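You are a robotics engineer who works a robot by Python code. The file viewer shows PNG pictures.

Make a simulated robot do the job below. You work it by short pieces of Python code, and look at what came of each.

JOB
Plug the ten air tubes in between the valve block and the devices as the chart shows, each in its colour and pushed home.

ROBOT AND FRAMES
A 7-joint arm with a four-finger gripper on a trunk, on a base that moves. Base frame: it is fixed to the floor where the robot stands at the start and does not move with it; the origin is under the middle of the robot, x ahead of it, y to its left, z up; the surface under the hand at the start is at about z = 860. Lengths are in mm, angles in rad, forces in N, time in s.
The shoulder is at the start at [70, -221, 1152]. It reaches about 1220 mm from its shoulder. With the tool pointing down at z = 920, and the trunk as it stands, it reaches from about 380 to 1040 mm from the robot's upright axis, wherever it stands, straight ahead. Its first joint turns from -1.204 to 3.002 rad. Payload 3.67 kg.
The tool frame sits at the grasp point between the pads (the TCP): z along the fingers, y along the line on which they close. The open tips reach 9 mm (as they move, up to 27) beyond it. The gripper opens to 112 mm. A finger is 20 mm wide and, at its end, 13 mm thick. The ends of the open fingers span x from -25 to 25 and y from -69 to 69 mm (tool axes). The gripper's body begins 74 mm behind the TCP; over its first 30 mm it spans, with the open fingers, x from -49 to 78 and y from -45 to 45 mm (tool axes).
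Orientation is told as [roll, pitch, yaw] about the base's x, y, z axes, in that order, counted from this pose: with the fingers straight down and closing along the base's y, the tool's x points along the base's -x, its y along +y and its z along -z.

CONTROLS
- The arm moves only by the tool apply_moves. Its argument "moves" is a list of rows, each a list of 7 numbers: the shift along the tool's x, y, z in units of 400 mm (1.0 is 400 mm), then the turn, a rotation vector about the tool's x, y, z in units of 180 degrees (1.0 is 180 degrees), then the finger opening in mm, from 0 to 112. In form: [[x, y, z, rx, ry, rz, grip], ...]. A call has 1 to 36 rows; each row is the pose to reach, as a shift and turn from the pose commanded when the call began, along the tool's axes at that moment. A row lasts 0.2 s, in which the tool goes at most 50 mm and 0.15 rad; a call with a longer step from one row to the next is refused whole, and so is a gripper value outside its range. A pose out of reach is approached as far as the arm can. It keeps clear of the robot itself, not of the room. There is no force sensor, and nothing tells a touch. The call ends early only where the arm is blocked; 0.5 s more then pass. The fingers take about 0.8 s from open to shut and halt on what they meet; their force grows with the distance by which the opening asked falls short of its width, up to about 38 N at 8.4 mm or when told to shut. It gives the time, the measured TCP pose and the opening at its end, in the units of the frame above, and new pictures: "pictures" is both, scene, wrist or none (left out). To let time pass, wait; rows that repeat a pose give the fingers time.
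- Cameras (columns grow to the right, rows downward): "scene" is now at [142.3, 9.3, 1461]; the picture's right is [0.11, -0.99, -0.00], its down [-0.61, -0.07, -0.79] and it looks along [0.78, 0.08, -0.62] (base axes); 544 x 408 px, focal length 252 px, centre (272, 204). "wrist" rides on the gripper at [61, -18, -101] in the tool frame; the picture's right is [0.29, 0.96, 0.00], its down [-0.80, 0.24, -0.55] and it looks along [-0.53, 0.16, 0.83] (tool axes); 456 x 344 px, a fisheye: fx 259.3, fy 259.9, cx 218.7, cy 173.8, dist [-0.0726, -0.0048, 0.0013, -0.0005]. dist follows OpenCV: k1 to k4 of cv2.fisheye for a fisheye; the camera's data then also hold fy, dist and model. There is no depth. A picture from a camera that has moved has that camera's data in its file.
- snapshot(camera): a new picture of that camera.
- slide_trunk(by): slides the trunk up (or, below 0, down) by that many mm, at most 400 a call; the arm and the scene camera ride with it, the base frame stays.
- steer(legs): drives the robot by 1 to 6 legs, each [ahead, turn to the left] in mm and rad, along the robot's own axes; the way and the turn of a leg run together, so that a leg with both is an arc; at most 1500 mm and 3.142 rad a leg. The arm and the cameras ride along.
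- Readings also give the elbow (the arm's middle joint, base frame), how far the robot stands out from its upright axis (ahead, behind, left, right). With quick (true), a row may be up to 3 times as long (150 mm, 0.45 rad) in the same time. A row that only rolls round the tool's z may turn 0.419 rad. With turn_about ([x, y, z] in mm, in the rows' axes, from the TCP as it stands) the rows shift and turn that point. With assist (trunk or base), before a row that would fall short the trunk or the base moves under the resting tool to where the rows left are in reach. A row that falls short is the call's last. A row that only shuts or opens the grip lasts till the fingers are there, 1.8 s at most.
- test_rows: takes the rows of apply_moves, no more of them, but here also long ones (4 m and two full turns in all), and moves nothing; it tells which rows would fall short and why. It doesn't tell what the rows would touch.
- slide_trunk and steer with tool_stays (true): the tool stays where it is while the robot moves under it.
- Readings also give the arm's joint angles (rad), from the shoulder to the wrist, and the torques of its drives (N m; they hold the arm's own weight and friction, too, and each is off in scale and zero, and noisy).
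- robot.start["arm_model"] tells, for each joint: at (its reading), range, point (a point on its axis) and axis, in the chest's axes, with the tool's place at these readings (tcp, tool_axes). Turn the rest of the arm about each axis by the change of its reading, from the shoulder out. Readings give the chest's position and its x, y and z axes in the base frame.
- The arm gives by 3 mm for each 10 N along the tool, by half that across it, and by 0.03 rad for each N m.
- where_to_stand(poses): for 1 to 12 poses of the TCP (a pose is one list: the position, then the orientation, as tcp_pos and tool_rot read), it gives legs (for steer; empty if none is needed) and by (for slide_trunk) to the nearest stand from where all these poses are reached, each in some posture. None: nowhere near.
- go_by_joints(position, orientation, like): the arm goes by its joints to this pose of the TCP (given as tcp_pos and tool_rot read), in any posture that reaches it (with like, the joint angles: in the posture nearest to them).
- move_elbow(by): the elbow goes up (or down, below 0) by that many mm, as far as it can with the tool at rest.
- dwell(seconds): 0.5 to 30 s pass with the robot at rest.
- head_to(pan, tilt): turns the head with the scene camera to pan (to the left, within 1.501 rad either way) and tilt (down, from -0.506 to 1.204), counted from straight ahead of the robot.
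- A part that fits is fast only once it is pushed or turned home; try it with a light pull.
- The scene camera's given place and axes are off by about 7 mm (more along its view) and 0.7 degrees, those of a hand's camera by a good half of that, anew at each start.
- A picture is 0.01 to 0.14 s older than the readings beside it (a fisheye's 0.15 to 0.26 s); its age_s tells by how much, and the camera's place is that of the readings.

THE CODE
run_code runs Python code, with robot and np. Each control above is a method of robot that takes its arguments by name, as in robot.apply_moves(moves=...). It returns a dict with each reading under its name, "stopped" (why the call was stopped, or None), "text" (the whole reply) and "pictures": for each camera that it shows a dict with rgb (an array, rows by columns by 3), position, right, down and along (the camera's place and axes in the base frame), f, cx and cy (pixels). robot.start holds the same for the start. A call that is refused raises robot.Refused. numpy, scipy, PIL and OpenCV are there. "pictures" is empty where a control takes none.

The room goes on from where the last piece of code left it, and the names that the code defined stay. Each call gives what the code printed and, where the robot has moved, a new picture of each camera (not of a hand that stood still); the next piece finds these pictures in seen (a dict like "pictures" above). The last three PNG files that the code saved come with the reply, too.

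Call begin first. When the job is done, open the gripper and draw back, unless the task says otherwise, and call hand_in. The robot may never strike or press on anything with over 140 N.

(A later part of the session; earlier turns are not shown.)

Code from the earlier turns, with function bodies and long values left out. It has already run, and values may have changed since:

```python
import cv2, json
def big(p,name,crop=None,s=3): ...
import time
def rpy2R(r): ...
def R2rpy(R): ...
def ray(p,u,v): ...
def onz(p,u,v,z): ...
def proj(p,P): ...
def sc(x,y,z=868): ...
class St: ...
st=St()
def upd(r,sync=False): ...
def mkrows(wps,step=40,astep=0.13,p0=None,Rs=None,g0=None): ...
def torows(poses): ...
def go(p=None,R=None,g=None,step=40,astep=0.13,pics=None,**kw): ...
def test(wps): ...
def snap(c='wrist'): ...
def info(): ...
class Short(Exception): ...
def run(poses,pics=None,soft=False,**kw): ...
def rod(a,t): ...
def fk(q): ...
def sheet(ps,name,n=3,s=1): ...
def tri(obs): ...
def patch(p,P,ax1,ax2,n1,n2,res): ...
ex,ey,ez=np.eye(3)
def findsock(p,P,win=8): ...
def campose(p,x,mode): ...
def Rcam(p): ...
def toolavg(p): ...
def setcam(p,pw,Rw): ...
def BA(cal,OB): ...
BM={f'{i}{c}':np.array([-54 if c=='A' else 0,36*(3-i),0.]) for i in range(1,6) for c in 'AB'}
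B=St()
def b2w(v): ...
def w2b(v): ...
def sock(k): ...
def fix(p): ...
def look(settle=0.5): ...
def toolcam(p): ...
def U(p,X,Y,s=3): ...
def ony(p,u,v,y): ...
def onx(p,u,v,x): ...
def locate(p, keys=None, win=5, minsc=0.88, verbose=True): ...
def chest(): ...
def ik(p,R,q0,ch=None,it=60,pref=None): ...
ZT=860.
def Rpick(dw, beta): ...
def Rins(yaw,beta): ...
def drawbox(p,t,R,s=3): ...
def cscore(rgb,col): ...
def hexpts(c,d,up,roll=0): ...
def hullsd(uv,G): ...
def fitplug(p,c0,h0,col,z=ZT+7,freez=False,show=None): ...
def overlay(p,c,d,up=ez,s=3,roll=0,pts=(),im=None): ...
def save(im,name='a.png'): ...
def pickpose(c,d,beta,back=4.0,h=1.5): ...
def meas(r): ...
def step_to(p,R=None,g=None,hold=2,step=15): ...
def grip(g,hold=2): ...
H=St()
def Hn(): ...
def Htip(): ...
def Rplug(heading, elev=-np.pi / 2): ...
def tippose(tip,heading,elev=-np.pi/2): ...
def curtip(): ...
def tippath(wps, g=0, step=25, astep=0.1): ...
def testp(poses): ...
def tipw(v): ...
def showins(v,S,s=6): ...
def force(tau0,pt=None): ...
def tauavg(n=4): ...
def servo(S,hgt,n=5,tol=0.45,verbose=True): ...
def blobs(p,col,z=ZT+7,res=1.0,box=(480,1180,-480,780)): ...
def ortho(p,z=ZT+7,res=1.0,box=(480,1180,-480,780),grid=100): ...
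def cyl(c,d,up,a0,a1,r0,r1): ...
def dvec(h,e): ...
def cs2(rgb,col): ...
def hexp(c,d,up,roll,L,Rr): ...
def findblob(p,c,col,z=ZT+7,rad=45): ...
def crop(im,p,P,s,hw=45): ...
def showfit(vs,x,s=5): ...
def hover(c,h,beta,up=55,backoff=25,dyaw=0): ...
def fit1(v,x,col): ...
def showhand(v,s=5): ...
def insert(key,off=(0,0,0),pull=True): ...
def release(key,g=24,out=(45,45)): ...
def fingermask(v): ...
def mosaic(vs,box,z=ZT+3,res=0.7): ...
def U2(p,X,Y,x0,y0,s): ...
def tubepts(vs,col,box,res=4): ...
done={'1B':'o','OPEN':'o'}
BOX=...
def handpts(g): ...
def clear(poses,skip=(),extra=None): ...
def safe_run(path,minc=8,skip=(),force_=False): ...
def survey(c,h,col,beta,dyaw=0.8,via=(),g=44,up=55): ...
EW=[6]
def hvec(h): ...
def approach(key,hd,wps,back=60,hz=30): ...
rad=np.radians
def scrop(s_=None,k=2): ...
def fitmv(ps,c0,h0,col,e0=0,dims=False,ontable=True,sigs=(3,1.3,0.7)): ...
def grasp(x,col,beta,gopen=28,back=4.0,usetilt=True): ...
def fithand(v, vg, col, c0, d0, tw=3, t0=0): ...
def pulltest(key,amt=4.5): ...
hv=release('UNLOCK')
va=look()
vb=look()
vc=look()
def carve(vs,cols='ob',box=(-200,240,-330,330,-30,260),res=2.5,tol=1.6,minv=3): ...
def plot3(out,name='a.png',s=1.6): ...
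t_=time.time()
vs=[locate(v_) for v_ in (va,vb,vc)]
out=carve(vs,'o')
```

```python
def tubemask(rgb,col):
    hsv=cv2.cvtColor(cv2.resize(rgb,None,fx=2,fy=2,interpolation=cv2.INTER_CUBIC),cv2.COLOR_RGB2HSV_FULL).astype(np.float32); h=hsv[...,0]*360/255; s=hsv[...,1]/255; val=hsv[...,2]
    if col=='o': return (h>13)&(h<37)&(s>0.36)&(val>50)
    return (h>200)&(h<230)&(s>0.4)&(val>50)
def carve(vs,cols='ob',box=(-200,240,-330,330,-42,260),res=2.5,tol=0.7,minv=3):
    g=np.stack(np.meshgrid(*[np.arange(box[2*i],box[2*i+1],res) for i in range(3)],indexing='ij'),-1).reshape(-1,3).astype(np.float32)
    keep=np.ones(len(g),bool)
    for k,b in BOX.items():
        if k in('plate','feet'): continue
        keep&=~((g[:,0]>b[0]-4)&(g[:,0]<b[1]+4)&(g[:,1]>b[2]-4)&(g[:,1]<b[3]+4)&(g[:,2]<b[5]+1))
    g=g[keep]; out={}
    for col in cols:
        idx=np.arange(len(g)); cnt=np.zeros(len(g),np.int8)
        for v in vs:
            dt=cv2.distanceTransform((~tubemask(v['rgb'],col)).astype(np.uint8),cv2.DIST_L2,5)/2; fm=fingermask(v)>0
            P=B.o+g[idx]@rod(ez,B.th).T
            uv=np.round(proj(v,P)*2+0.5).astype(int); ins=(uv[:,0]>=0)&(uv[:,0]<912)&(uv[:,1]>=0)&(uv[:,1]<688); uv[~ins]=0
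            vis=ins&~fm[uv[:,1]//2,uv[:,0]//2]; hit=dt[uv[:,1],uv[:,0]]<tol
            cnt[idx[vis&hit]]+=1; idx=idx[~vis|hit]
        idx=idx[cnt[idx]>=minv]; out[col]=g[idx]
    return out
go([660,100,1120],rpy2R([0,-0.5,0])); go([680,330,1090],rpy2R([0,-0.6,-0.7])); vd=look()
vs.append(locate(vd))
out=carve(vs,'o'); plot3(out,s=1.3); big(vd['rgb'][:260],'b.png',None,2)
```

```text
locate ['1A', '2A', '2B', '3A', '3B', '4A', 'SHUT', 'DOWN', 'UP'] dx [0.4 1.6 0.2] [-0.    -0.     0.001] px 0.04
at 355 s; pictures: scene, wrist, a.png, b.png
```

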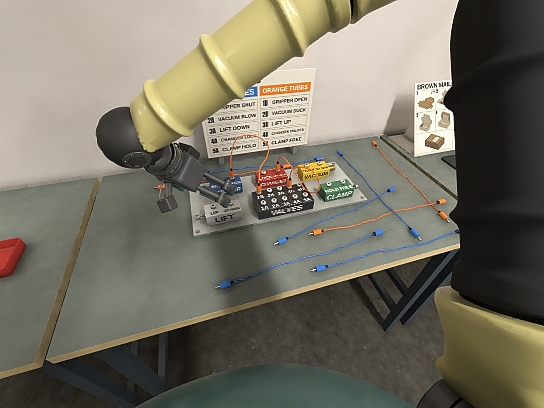

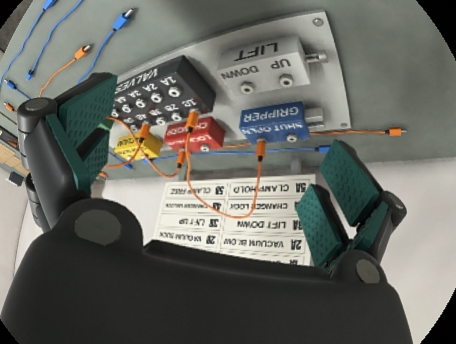

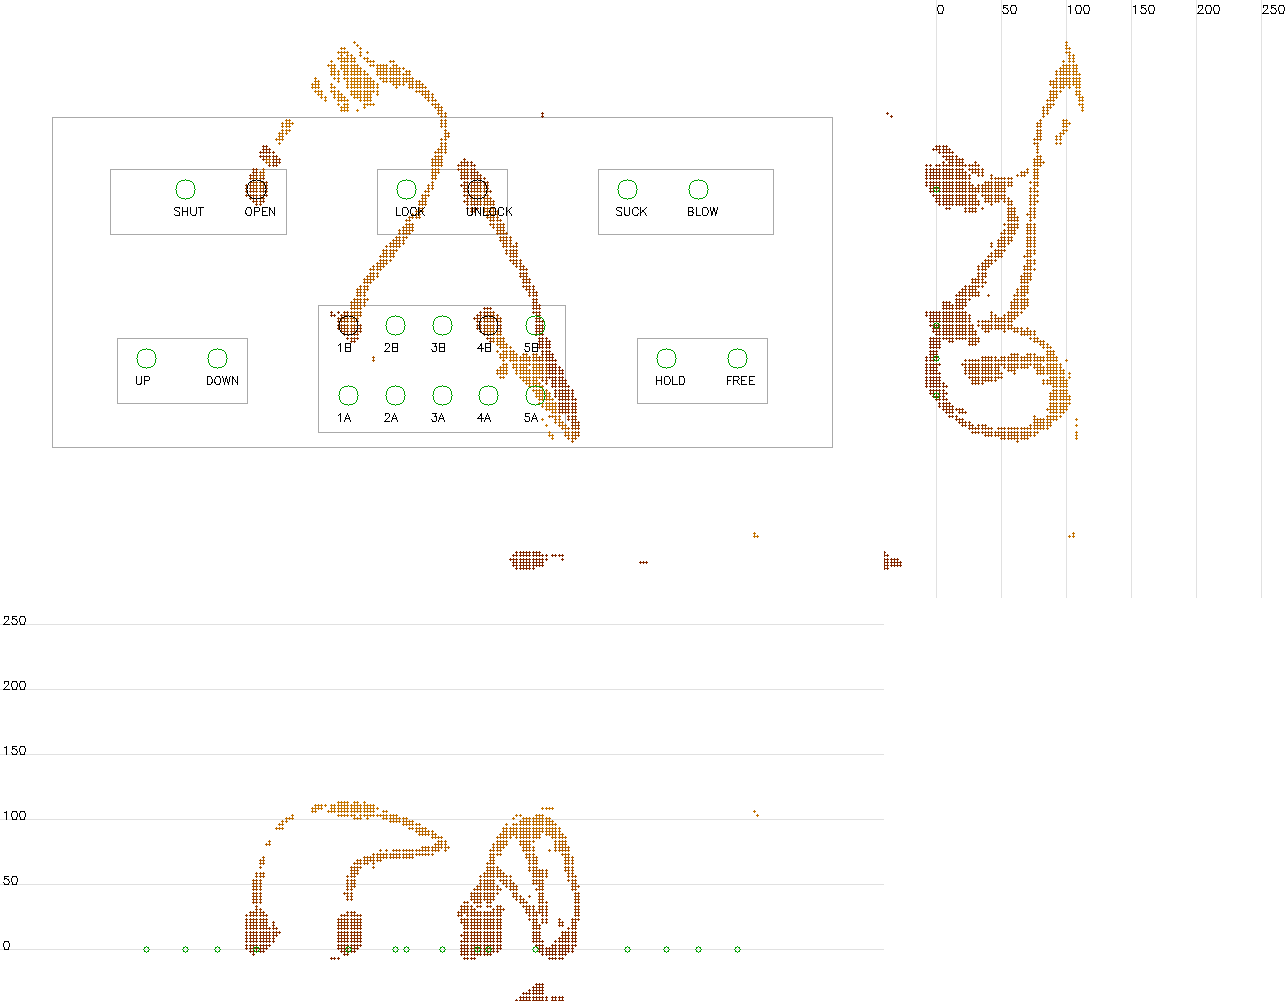

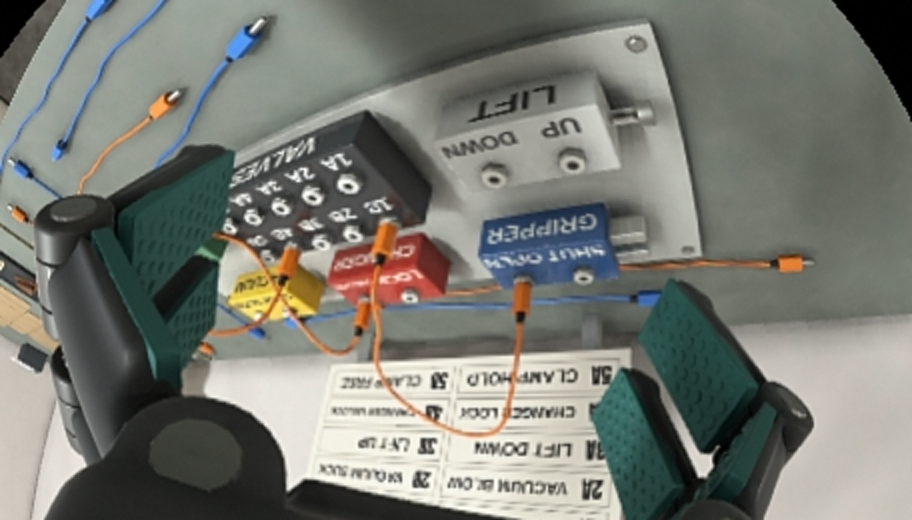

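```python
def vpose(xb,yb,ztip,yaw=0): return b2w([xb,yb,ztip+27]),rpy2R([0,0,B.th+yaw])
go([680,150,1100],rpy2R([0,0,0]),g=2)
W=[(*vpose(-150,-35,60),2),(*vpose(-140,-35,8),2),(*vpose(-68,-38,8),2)]
safe_run(mkrows(W,step=25),minc=5); ims=[scrop()]
W=[(*vpose(-62,-100,8,0.3),2),(*vpose(-35,-135,8,0.9),2)]
safe_run(mkrows(W,step=12),minc=5); ims.append(scrop())
W=[(*vpose(0,-148,8,1.4),2),(*vpose(30,-145,8,1.8),2)]
safe_run(mkrows(W,step=12),minc=5); ims.append(scrop())
save(np.hstack(ims))
```

```text
at 366 s; pictures: scene, wrist, a.png
```

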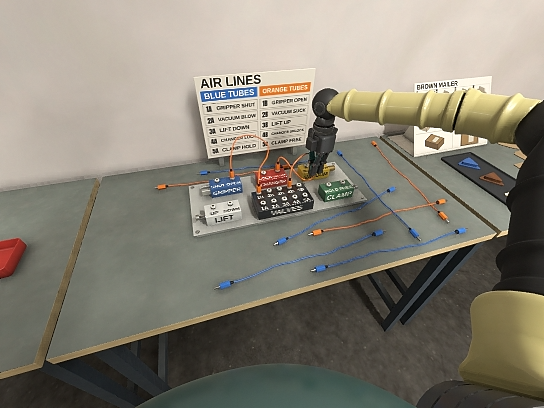

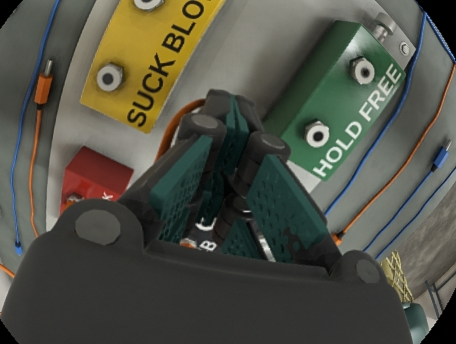

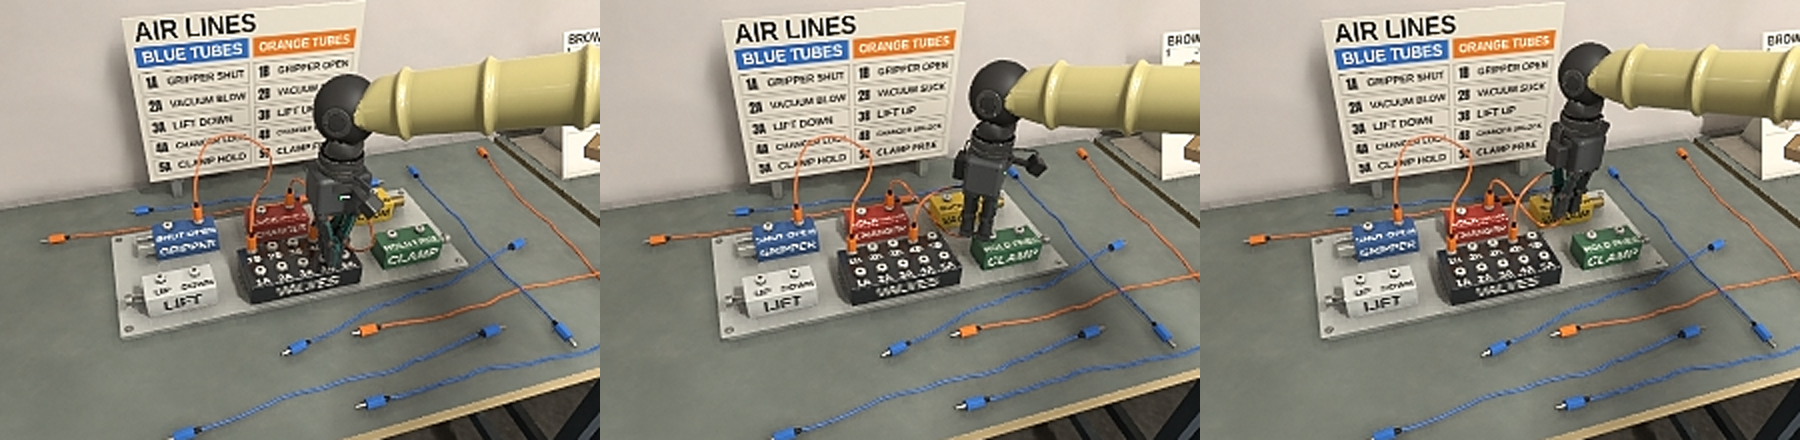

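```python
W=[(*vpose(45,-142,8,1.9),2),(*vpose(10,-160,10,1.6),2),(*vpose(-40,-190,20,1.2),2),(*vpose(-90,-220,90,0.9),2)]
safe_run(mkrows(W,step=15),minc=5)
def recon(cols='ob',name='a.png',extra=()):
    vs=[]
    for P,e in (([660,-200,1090],[0,-0.7,0.8]),([740,50,1200],[0,-0.1,0]),([680,60,1070],[0,-0.7,0.0]),([680,330,1090],[0,-0.6,-0.7])):
        safe_run(mkrows([(P,rpy2R(e),112)])); vs.append(locate(look(),verbose=False))
    out=carve(vs,cols); plot3(out,name,s=1.15); return vs
vs=recon('o'); big(np.hstack([v_['rgb'][:260] for v_ in vs[:2]]),'b.png',None,1.6)
```

```text
at 381 s; pictures: scene, wrist, a.png, b.png
```

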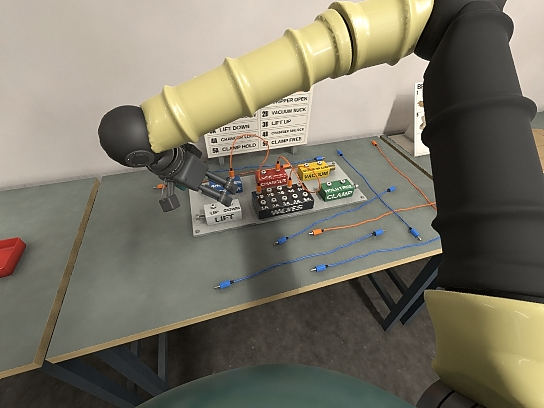

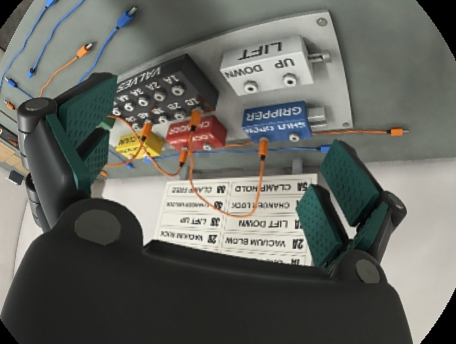

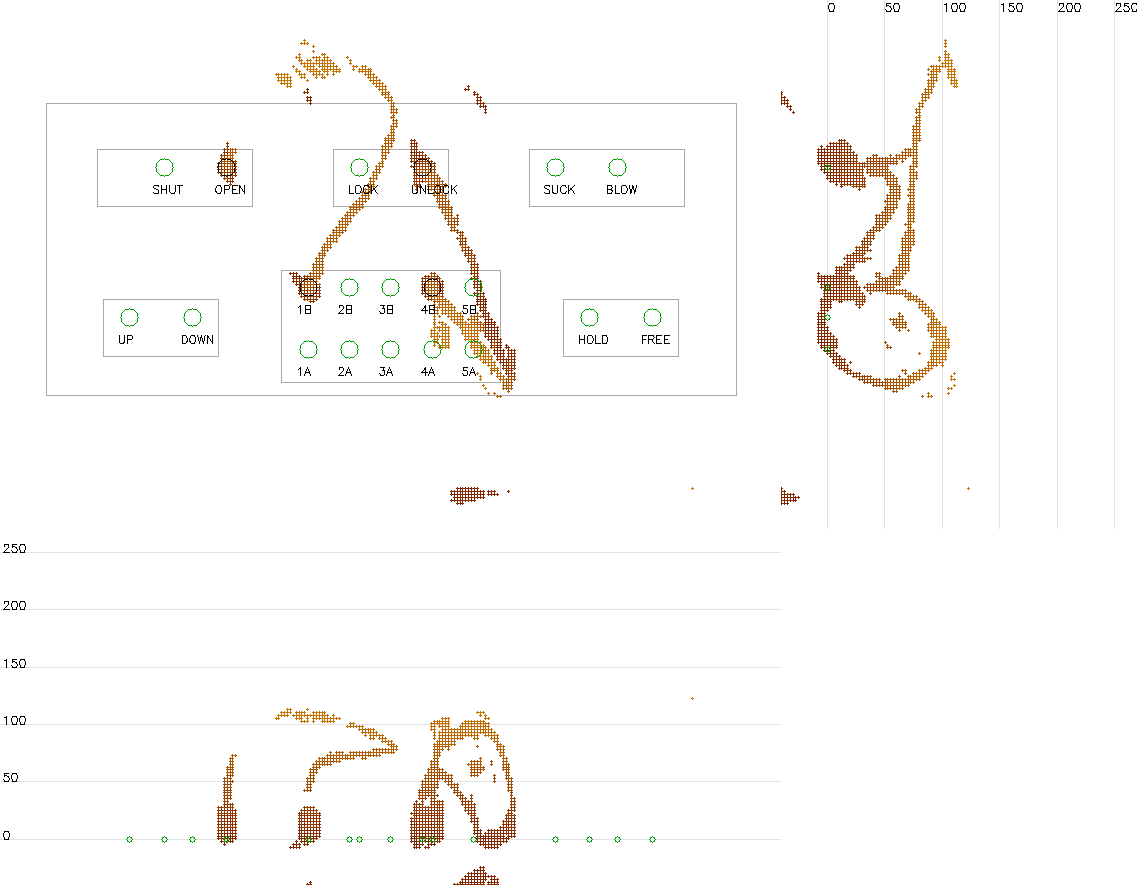

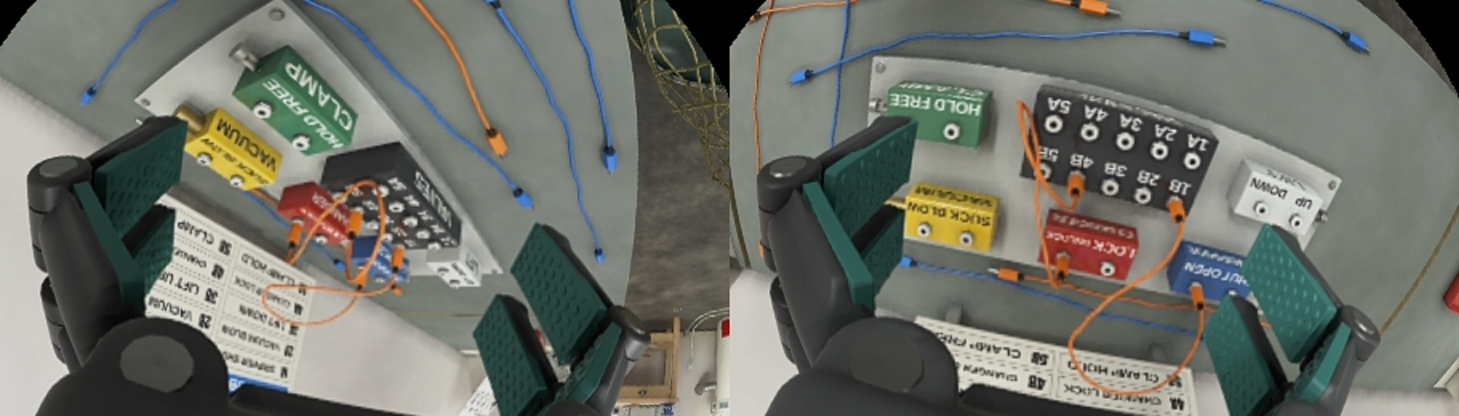

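```python
go([660,200,1080],rpy2R([0,0,0]),g=44)
x=survey((669,148),rad(108),'b',rad(40),dyaw=0.7)
v=grasp(x,'b',rad(40),usetilt=False)
```

```text
blob [668.745 148.341 867.   ]
fit [668.868 147.359 866.97    1.866   0.      0.032] 0.083
grasp clearance {'table': 1.5, 'valves': 36.7} every row is in reach
clearance {'valves': 36.7}
fit [668.808 147.671 867.579   1.855   0.     -0.059] 0.114 off [ 1.067 -0.525  0.217]
fit [668.457 147.311 867.541   1.859   0.001  -0.084] 0.103 err [-0.443 -0.6   -0.657] free tilt 0.079 F [ 0.6 -1.6  1.5]
in hand [-17.29    0.16   25.448] [ 0.642 -0.003  0.767]
width 15.8
at 395 s; pictures: scene, wrist, a.png, g.png
```

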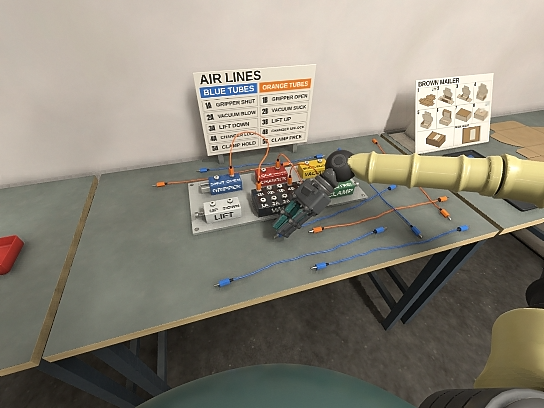

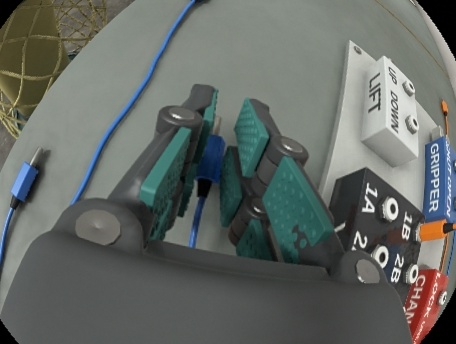

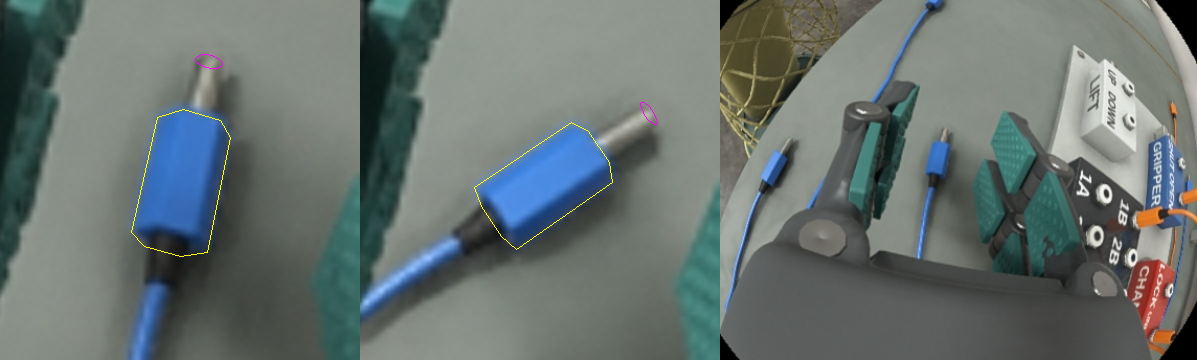

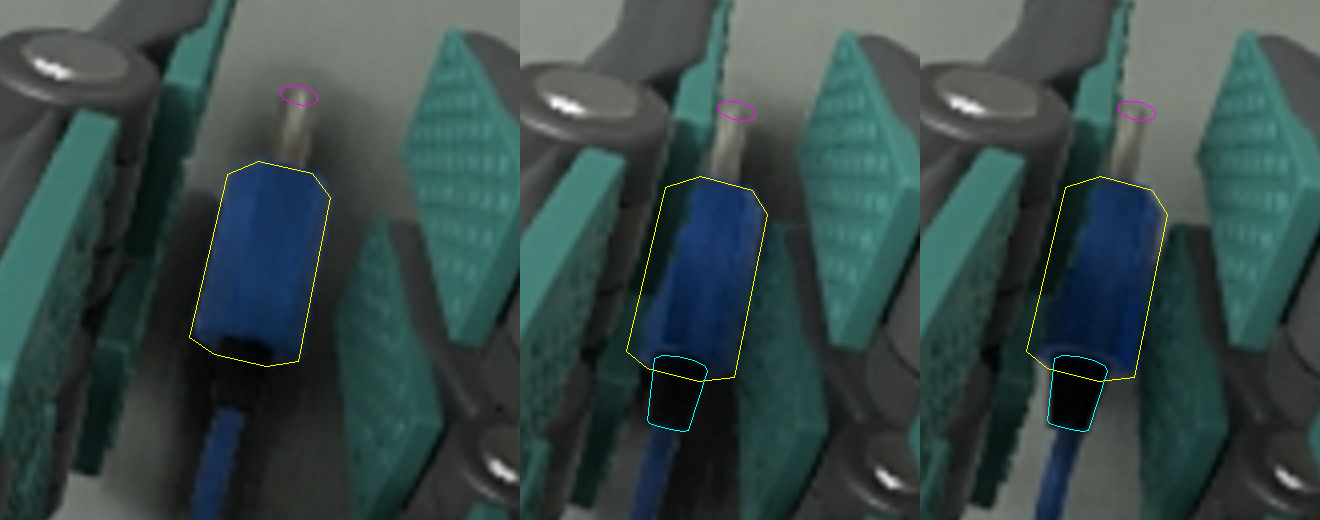

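```python
print(st.r['elbow'],st.r['chest position'],st.r['robot x, y, heading'],st.q)
def elbow(by):
    r=robot.move_elbow(by=by); upd(r); print('elbow',r['elbow'],r['stopped'],st.q)
def peelW(F,h,e0,R_=440,ztop=540,e1=-0.2):
    t0=curtip(); F=np.array([F[0],F[1],ZT]); u=t0-F; u[2]=0; L=np.linalg.norm(u); u/=L
    W=[(t0,h,e0)]
    for th_ in (20,40,60,80):
        W.append((F+u*(R_*np.cos(rad(th_))+40)+ez*(R_*np.sin(rad(th_))),h,e1*th_/80))
    W.append((F+u*80+ez*ztop,h,e1)); return W
def layW(F,h,R_=470,ztop=540,e1=-0.2,L=520,zend=20):
    F=np.array([F[0],F[1],ZT]); u=hvec(h)
    W=[(F+u*70+ez*ztop,h,e1)]
    for th_ in (80,60,40,20):
        W.append((F+u*(R_*np.cos(rad(th_))+50)+ez*(R_*np.sin(rad(th_))),h,e1*th_/80))
    W.append((F+u*L+ez*(7+zend),h,0)); return W
go(st.cp+[0,0,40]); elbow(250)
W1=peelW((808,-315),H.h,0); W2=layW((705,120),rad(92))
print(testp(tippath(W1+W2,step=40)),clear(tippath(W1+W2)))
```

```text
[393.7, -361.7, 1168.5] [86.2, 320.1, 1140.6] [84.2, 319.9, 0.014] [ 1.749  1.175  1.197  2.061 -0.738 -0.974  1.805]
elbow [436.7, -245.4, 1425.3] None [ 2.449  0.747  0.26   2.07   0.066 -0.796  1.108]
would fall short: row 12, 13, 14 (row 12: joint 6 at its end (1 is at the shoulder); short by 6.0 mm and 0.0 rad; another posture of the arm reaches the last pose; with assist the robot looks for a place from which the rows are in reach) {'table': 20.4}
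at 399 s; pictures: scene, wrist
```

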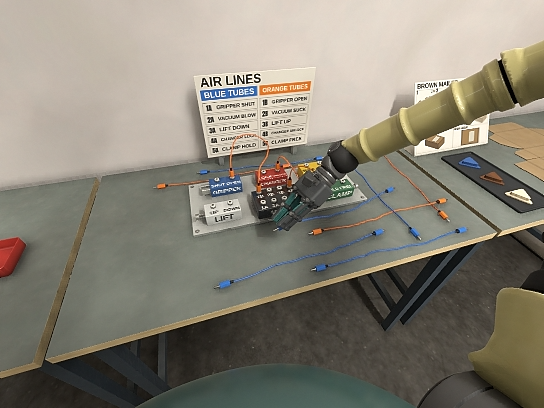

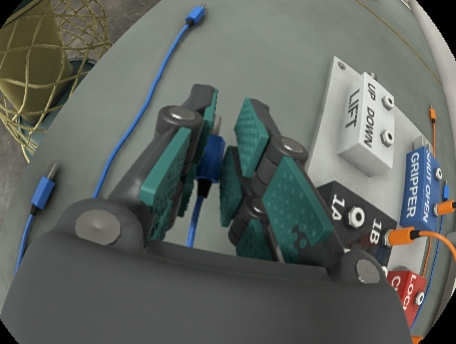

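```python
r=robot.slide_trunk(by=150,tool_stays=True); upd(r,True); print(r['stopped'],st.p,r['elbow'],st.q)
W1=peelW((808,-315),H.h,0); W2=layW((705,120),rad(92))
print(testp(tippath(W1+W2,step=40)),clear(tippath(W1+W2)))
safe_run(tippath(W1,step=22)); robot.dwell(seconds=2); ims=[scrop()]
safe_run(tippath([W1[-1],W2[0]],step=12)); robot.dwell(seconds=4); s_=snap('scene'); big(s_,'a.png',None,2)
```

```text
None [670.5 139.2 961.2] [506.4, -243.5, 1473.0] [ 2.135  0.757  0.33   1.995  0.051 -0.661  0.951]
every row is in reach {'table': 20.4}
at 424 s; pictures: scene, wrist, a.png
```

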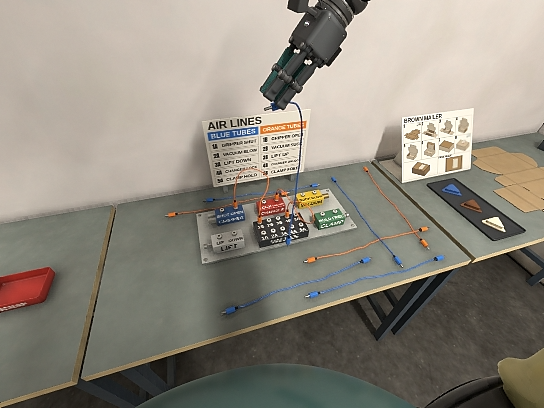

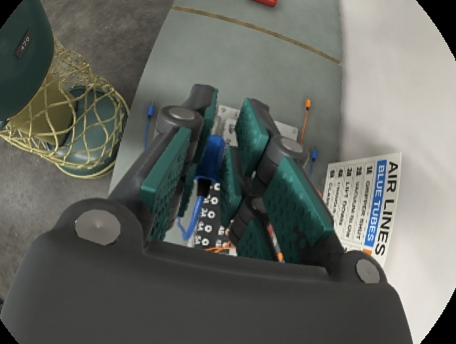

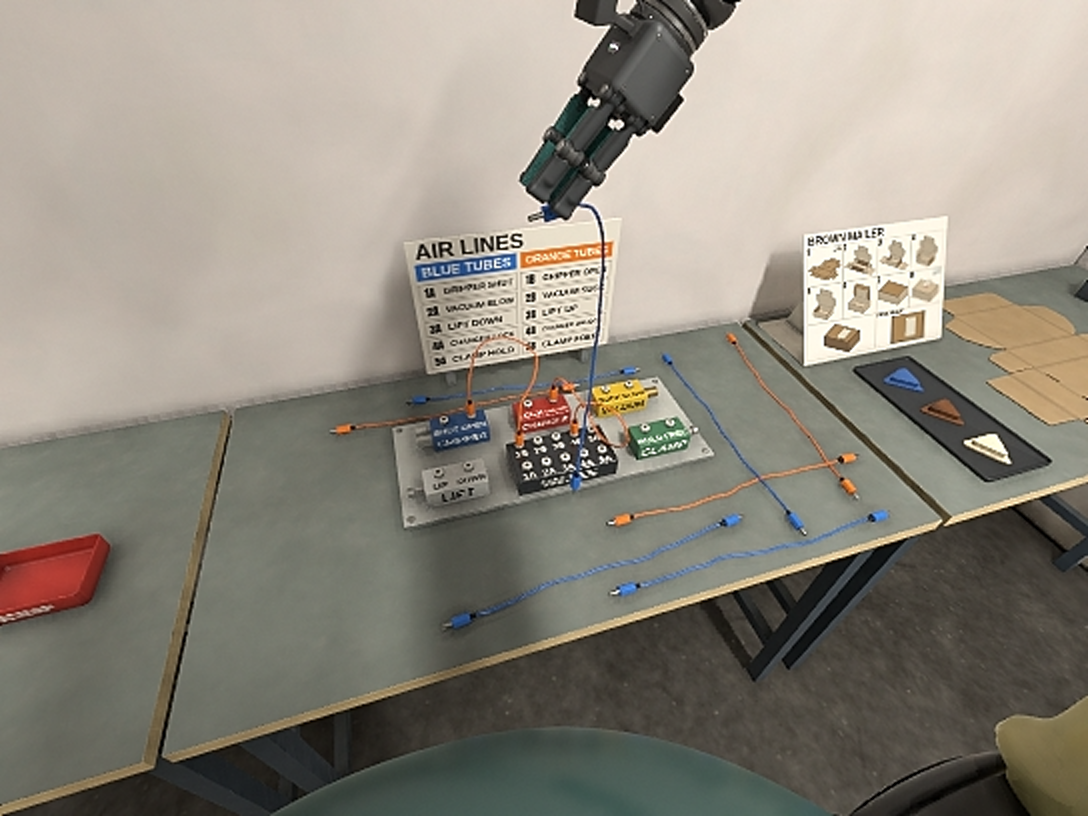

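```python
def putdown(tip,h):
    tip=np.array([tip[0],tip[1],ZT+7.])
    step_to(*tippose(tip+[0,0,9],h,0)); v=step_to(*tippose(tip+[0,0,4],h,0)); er=tipw(v)[2]-(ZT+7)
    step_to(st.cp-[0,0,er-1.0]); grip(30); go(st.cp+[0,0,70],g=30)
safe_run(tippath(W2,step=15)); putdown(W2[-1][0],rad(92))
go([700,350,1080],rpy2R([0,0.3,-0.5]),g=44); go([680,0,1120],rpy2R([0,0,0])); save(ortho(snap('scene'),res=1.2),'a.png')
```

```text
at 448 s; pictures: scene, wrist, a.png
```

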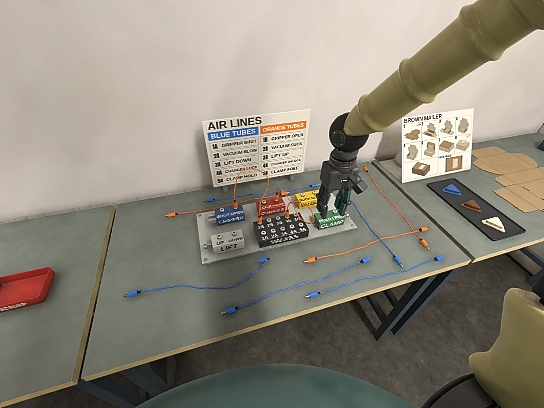

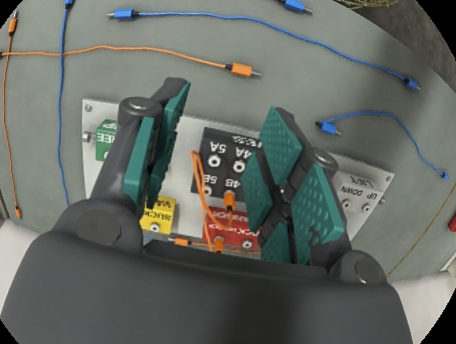

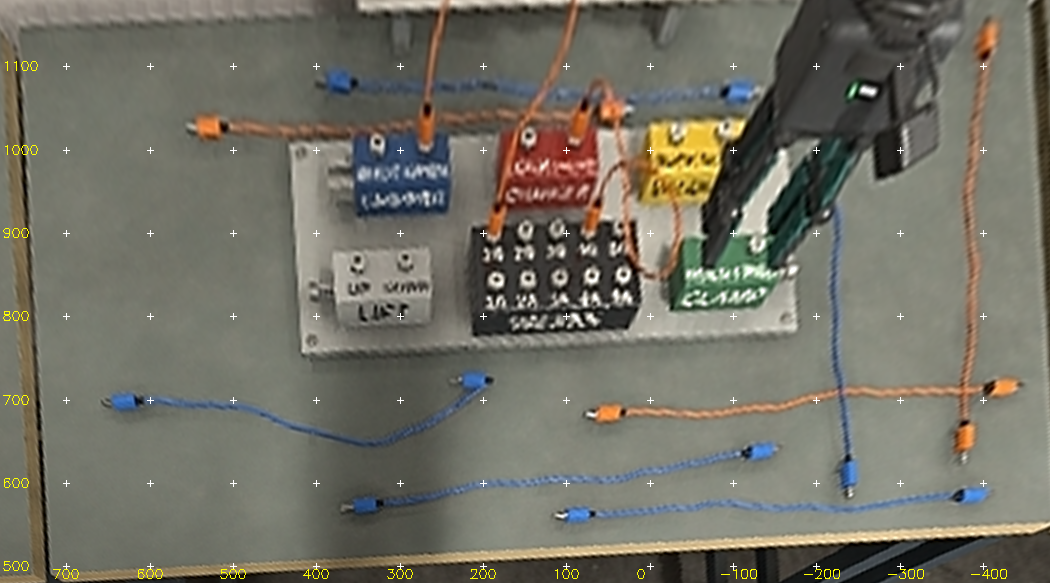

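```python
def Rv(yaw,pitch=0): return rpy2R([0,pitch,yaw])
def vlook(c,h,col,yaw,up=60,g=50):
    # upright hand with tool x along the plug; the plug shows between the fingers
    R=Rv(yaw); p=np.array([c[0],c[1],ZT+28.5+up])+R@np.array([-12,-6,0])
    safe_run(mkrows([(p+[0,0,40],R,g),(p,R,g)])); v=look(); c1=findblob(v,c,col,rad=30)
    if c1 is None: big(v,'a.png',None,2); raise Short('no plug')
    EW[0]=300; x,e=fitmv([v],c1,h,col); print('fit',x[:6],round(e,3))
    save(np.hstack([showfit([v],x,4),cv2.resize(v['rgb'],(477,360))]),'a.png'); return x
def wrap(a): return (a+np.pi)%(2*np.pi)-np.pi
def vgrasp(x,yaw,g=30,shift=0):
    yaw=yaw+wrap(2*(x[3]-yaw))/2; R=Rv(yaw); p=np.array([x[0],x[1],ZT+29.])+hvec(x[3])*shift
    print(clear([(p,R,g)])); go(p+[0,0,30],R,g); v=step_to(p+[0,0,10],hold=3); off=v['t']-st.cp
    v=step_to(p-off*0.9,hold=3); print('err',v['t']-p); v=grip(0); print('width',st.w); H.yaw=yaw; H.off=off
    v=step_to(st.cp+[0,0,25]); return v
def vplace(c,yaw,g=30):
    R=Rv(yaw); p=np.array([c[0],c[1],ZT+30.])
    go(p+[0,0,25],R,step=20); v=step_to(p+[0,0,8],hold=3); off=v['t']-st.cp
    step_to(p-off*0.9,hold=2); grip(g); go(st.cp+[0,0,70])
x=vlook((716,198),rad(90),'b',rad(90))
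```

```text
fit [716.425 195.431 866.94    1.514   0.      0.14 ] 0.331
at 453 s; pictures: scene, wrist, a.png
```

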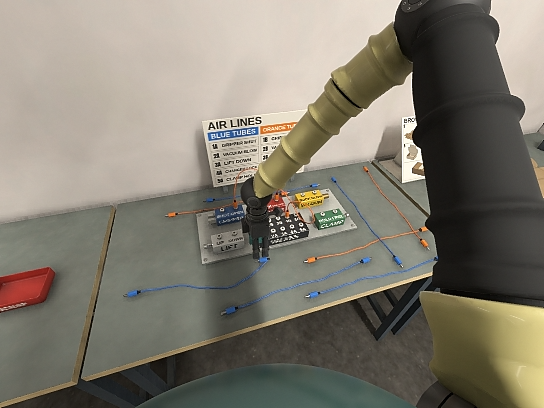

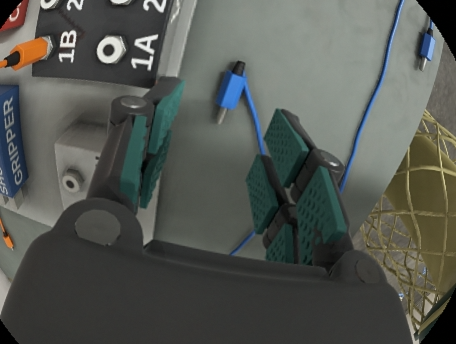

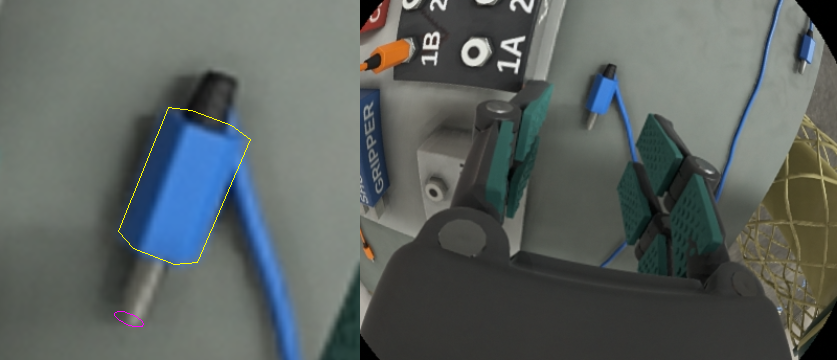

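```python
go(st.cp+[0,0,60]); 
x=survey((690,618),rad(92),'b',rad(40),dyaw=0.6,via=[([680,350,1080],rpy2R([0,0.2,0]))])
v=grasp(x,'b',rad(40),usetilt=False)
W1=peelW((700,200),H.h,0,R_=400)
safe_run(tippath(W1,step=20)); robot.dwell(seconds=4); s_=snap('scene'); big(s_,'a.png',(130,30,400,300),3)
```

```text
blob [685.693 614.286 867.   ]
fit [686.718 614.413 866.932   1.604   0.     -0.035] 0.087
grasp clearance {'table': 1.5} every row is in reach
clearance {}
fit [685.654 613.891 866.98    1.615   0.      0.111] 0.181 off [-2.868  1.013  1.357]
fit [686.764 613.781 866.929   1.63   -0.      0.011] 0.167 err [ 0.557 -0.718 -0.377] free tilt -0.023 F [ 0.6  0.2 -0.4]
in hand [-17.67    0.629  26.352] [ 0.643 -0.013  0.766]
width 16.0
at 480 s; pictures: scene, wrist, g.png, a.png
```

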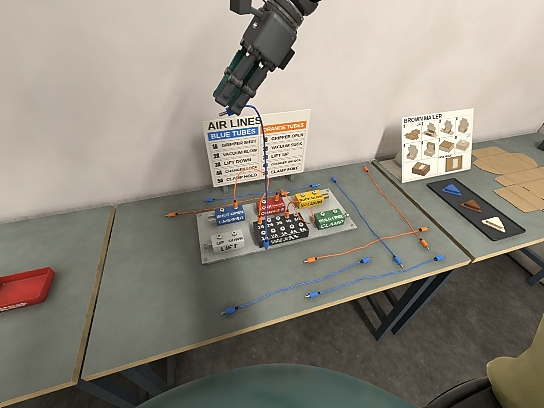

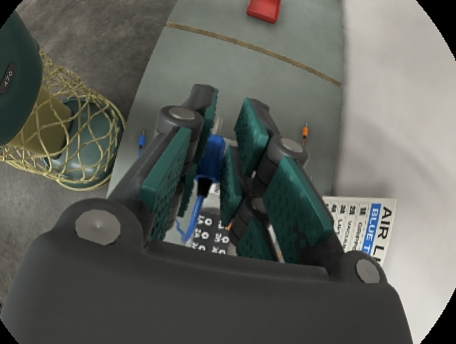

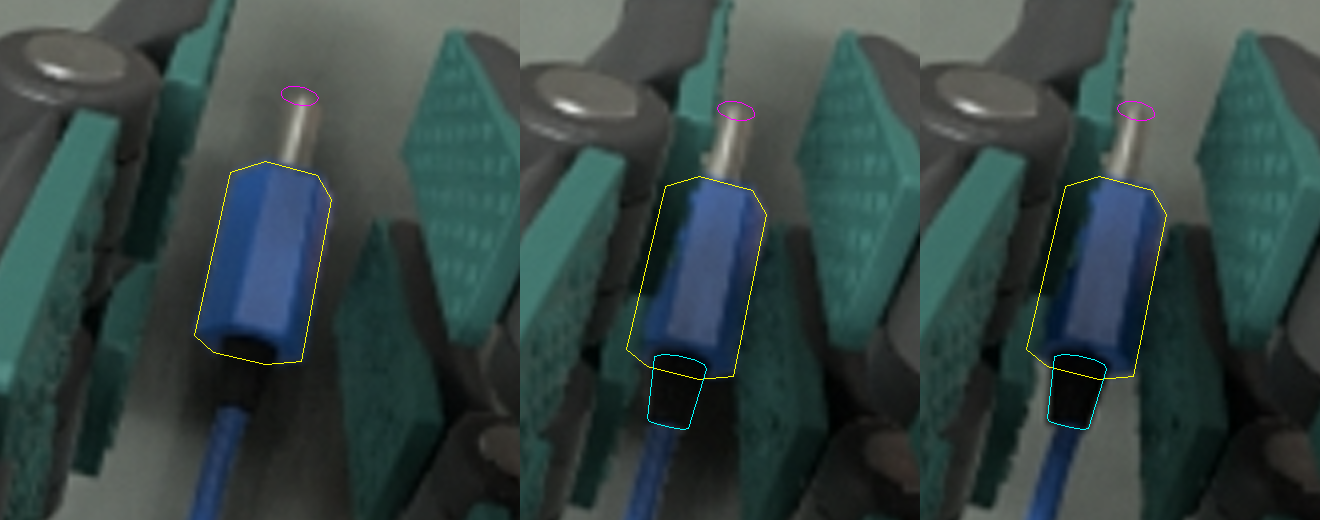

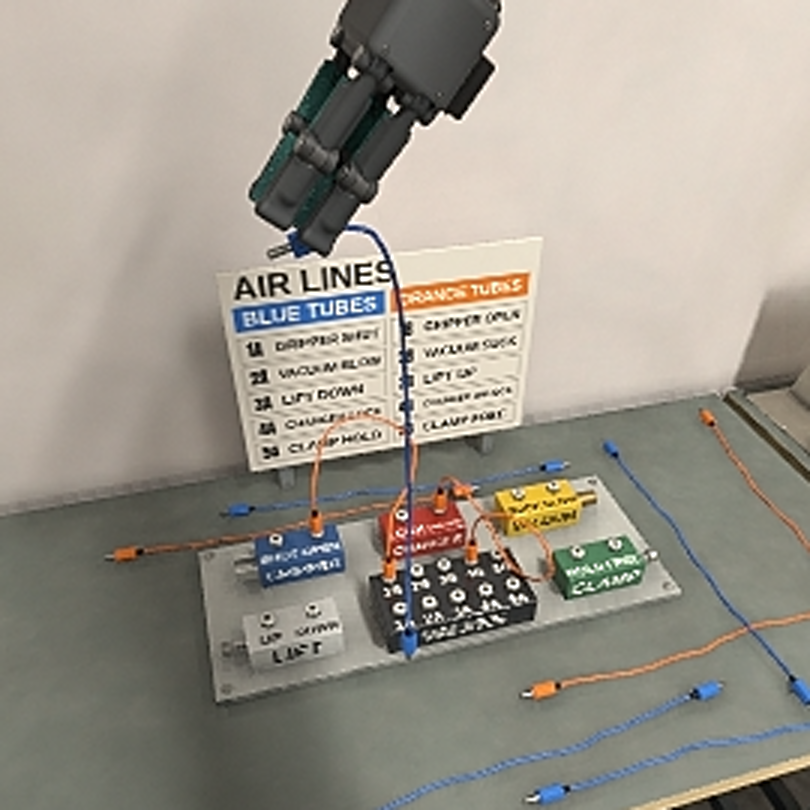

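```python
low=onx(s_,266.5,249,curtip()[0]); print(low,curtip(),curtip()-low)
HL=(curtip()-low)[2]
def layW(F,h,e1=-0.2,drag=50):
    # F: where the hanging tip touches down
    F=np.array([F[0],F[1],ZT]); u=hvec(h)
    return [(F+u*a+ez*z_,h,e) for a,z_,e in ((0,HL+45,e1),(70,HL+5,e1),(170,HL-25,e1),(280,HL-60,e1),(390,HL-135,e1*.7),(490,HL-240,e1*.5),(560,HL-350,e1*.2),(545+drag,27,0))]
W2=layW((705,50),rad(91))
safe_run(tippath([(curtip(),H.h,-0.2),W2[0]],step=12)); robot.dwell(seconds=3)
safe_run(tippath(W2[:4],step=15)); im1=scrop(k=2)
safe_run(tippath(W2[3:],step=20)); putdown(W2[-1][0],rad(91))
go([700,350,1080],rpy2R([0,0.3,-0.5]),g=44); go([680,-100,1120],rpy2R([0,0,0])); save(ortho(snap('scene'),res=1.2),'a.png')
```

```text
[697.514 202.609 956.448] [ 697.514  279.961 1400.   ] [ -0.     77.353 443.552]
at 512 s; pictures: scene, wrist, a.png
```

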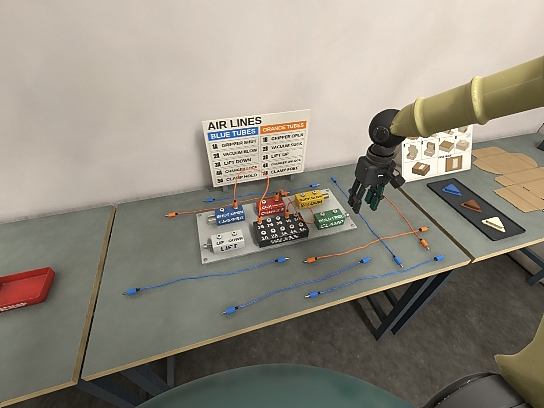

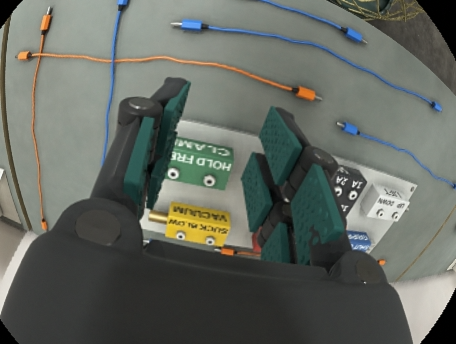

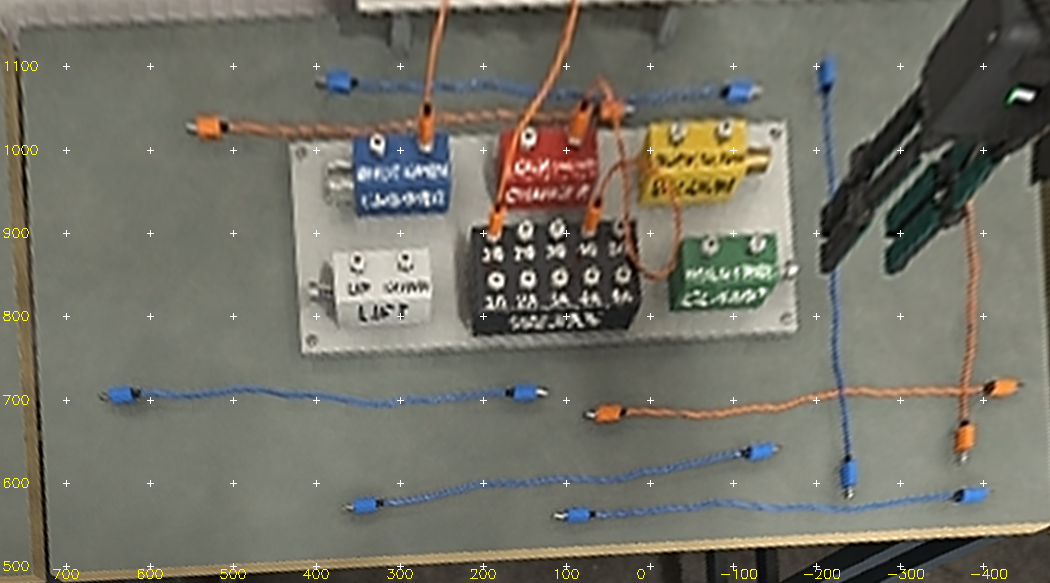

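```python
x=survey((602,-265),rad(182),'b',rad(55),dyaw=0.5)
v=grasp(x,'b',rad(55),usetilt=False)
W1=[(curtip(),H.h,0),([630,-262,1040],H.h,-0.05),([700,-260,1200],H.h,-0.1),([760,-260,1320],H.h,-0.2),([740,-260,1385],H.h,-0.2),([660,-170,1380],rad(130),-0.2)]
W2=layW((650,-15),rad(92))
print(testp(tippath(W1+W2,step=40)),clear(tippath(W1+W2)))
```

```text
blob [ 602.889 -261.455  867.   ]
fit [ 604.114 -261.544  867.013    3.165    0.       0.055] 0.14
grasp clearance {'table': 1.5} every row is in reach
clearance {}
fit [ 603.61  -261.239  867.097    3.163    0.       0.138] 0.093 off [-0.691  2.395  1.665]
fit [ 603.501 -262.456  867.299    3.169    0.      -0.092] 0.09 err [-0.161 -0.301 -0.29 ] free tilt 0.062 F [ 0.7 -0.5 -1. ]
in hand [-18.261  -0.963  23.909] [ 0.821 -0.001  0.572]
width 16.2
every row is in reach {'table': 21.0}
at 525 s; pictures: scene, wrist, a.png, g.png
```

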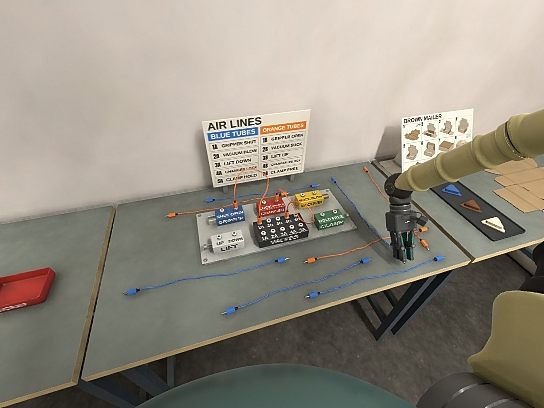

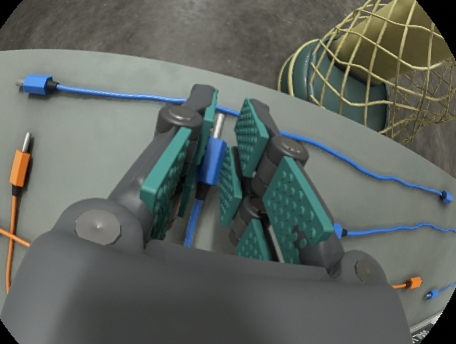

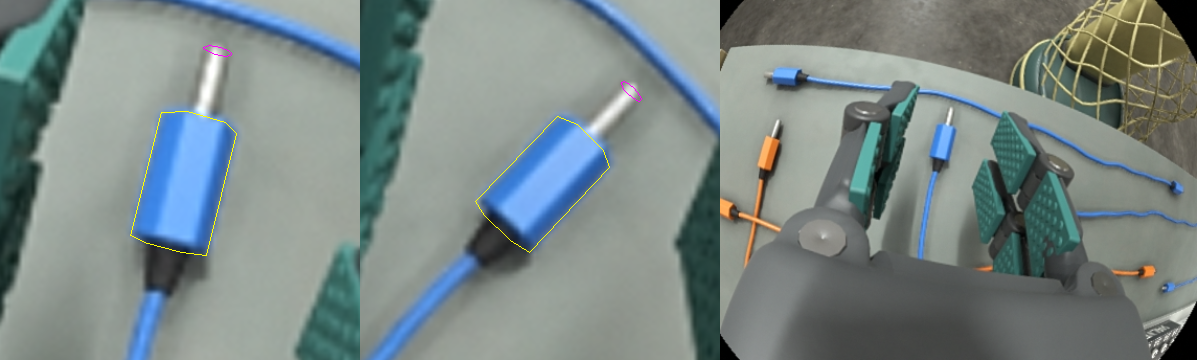

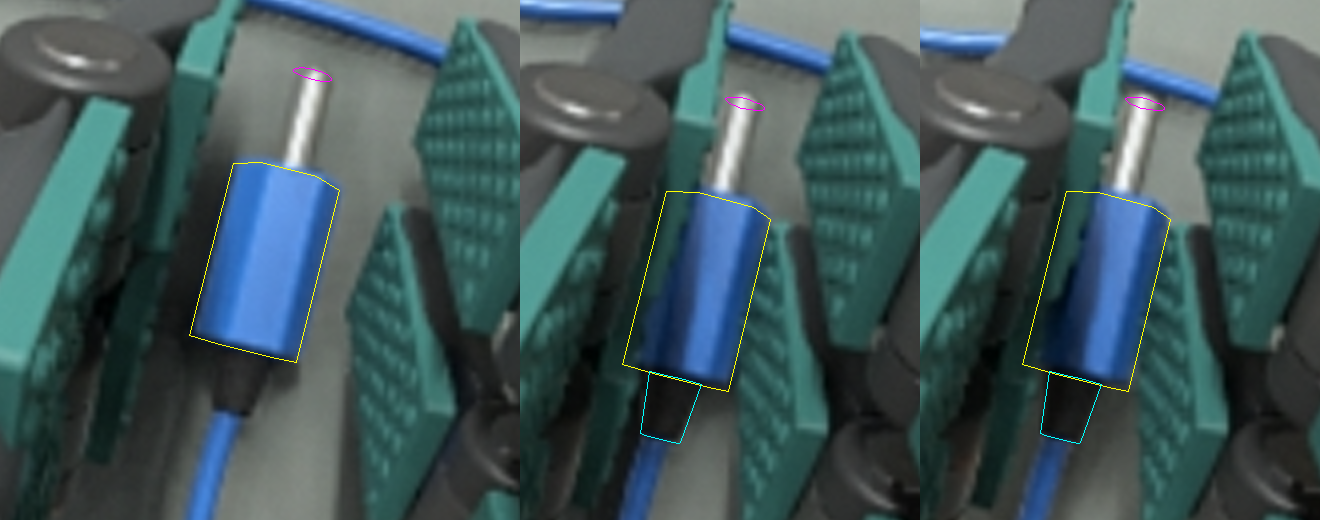

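```python
safe_run(tippath(W1[:5],step=18)); robot.dwell(seconds=2)
safe_run(tippath(W1[4:]+[W2[0]],step=10,astep=0.06)); robot.dwell(seconds=4)
safe_run(tippath(W2[:4],step=15)); safe_run(tippath(W2[3:],step=20)); putdown(W2[-1][0],rad(92))
go([700,350,1080],rpy2R([0,0.3,-0.5]),g=44); go([680,-100,1120],rpy2R([0,0,0])); save(ortho(snap('scene'),res=1.2),'a.png')
```

```text
CHECK would fall short: row 15, 16, 17, 18, 19, 20, 21 (row 15: the arm would meet the robot's body; short by 11.0 mm and 0.0 rad; another posture of the arm reaches the last pose; with assist the robot looks for a place from which the rows are in reach) {}
Traceback (most recent call last):
  File "code70", line 4, in <module>
    safe_run(tippath(W2[:4],step=15)); safe_run(tippath(W2[3:],step=20)); putdown(W2[-1][0],rad(92))
    ~~~~~~~~^^^^^^^^^^^^^^^^^^^^^^^^^
  File "code37", line 34, in safe_run
    if not force_: raise Short('not run')
                   ^^^^^^^^^^^^^^^^^^^^^^
Short: not run
at 546 s; pictures: scene, wrist
```

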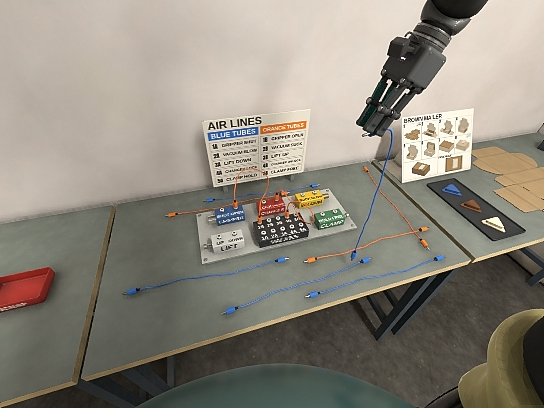

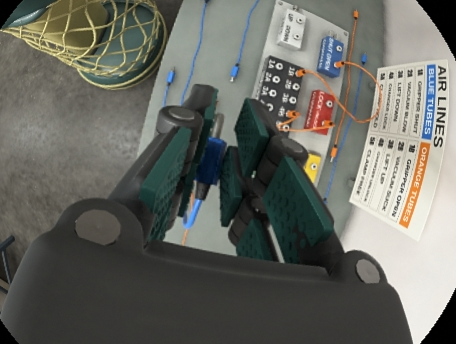

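```python
print(st.r['elbow'],st.q)
elbow(300)
print(testp(tippath(W2,step=30)))
```

```text
[283.0, 95.6, 1805.5] [ 2.962 -0.019 -0.497  1.97   0.475 -1.274  0.852]
elbow [283.0, 95.6, 1805.5] None [ 2.962 -0.019 -0.497  1.97   0.475 -1.274  0.85 ]
would fall short: row 8, 9, 10, 11, 12, 13, 14 (row 8: the arm would meet the robot's body; short by 9.0 mm and 0.0 rad; another posture of the arm reaches the last pose; with assist the robot looks for a place from which the rows are in reach)
at 550 s; pictures: scene, wrist
```

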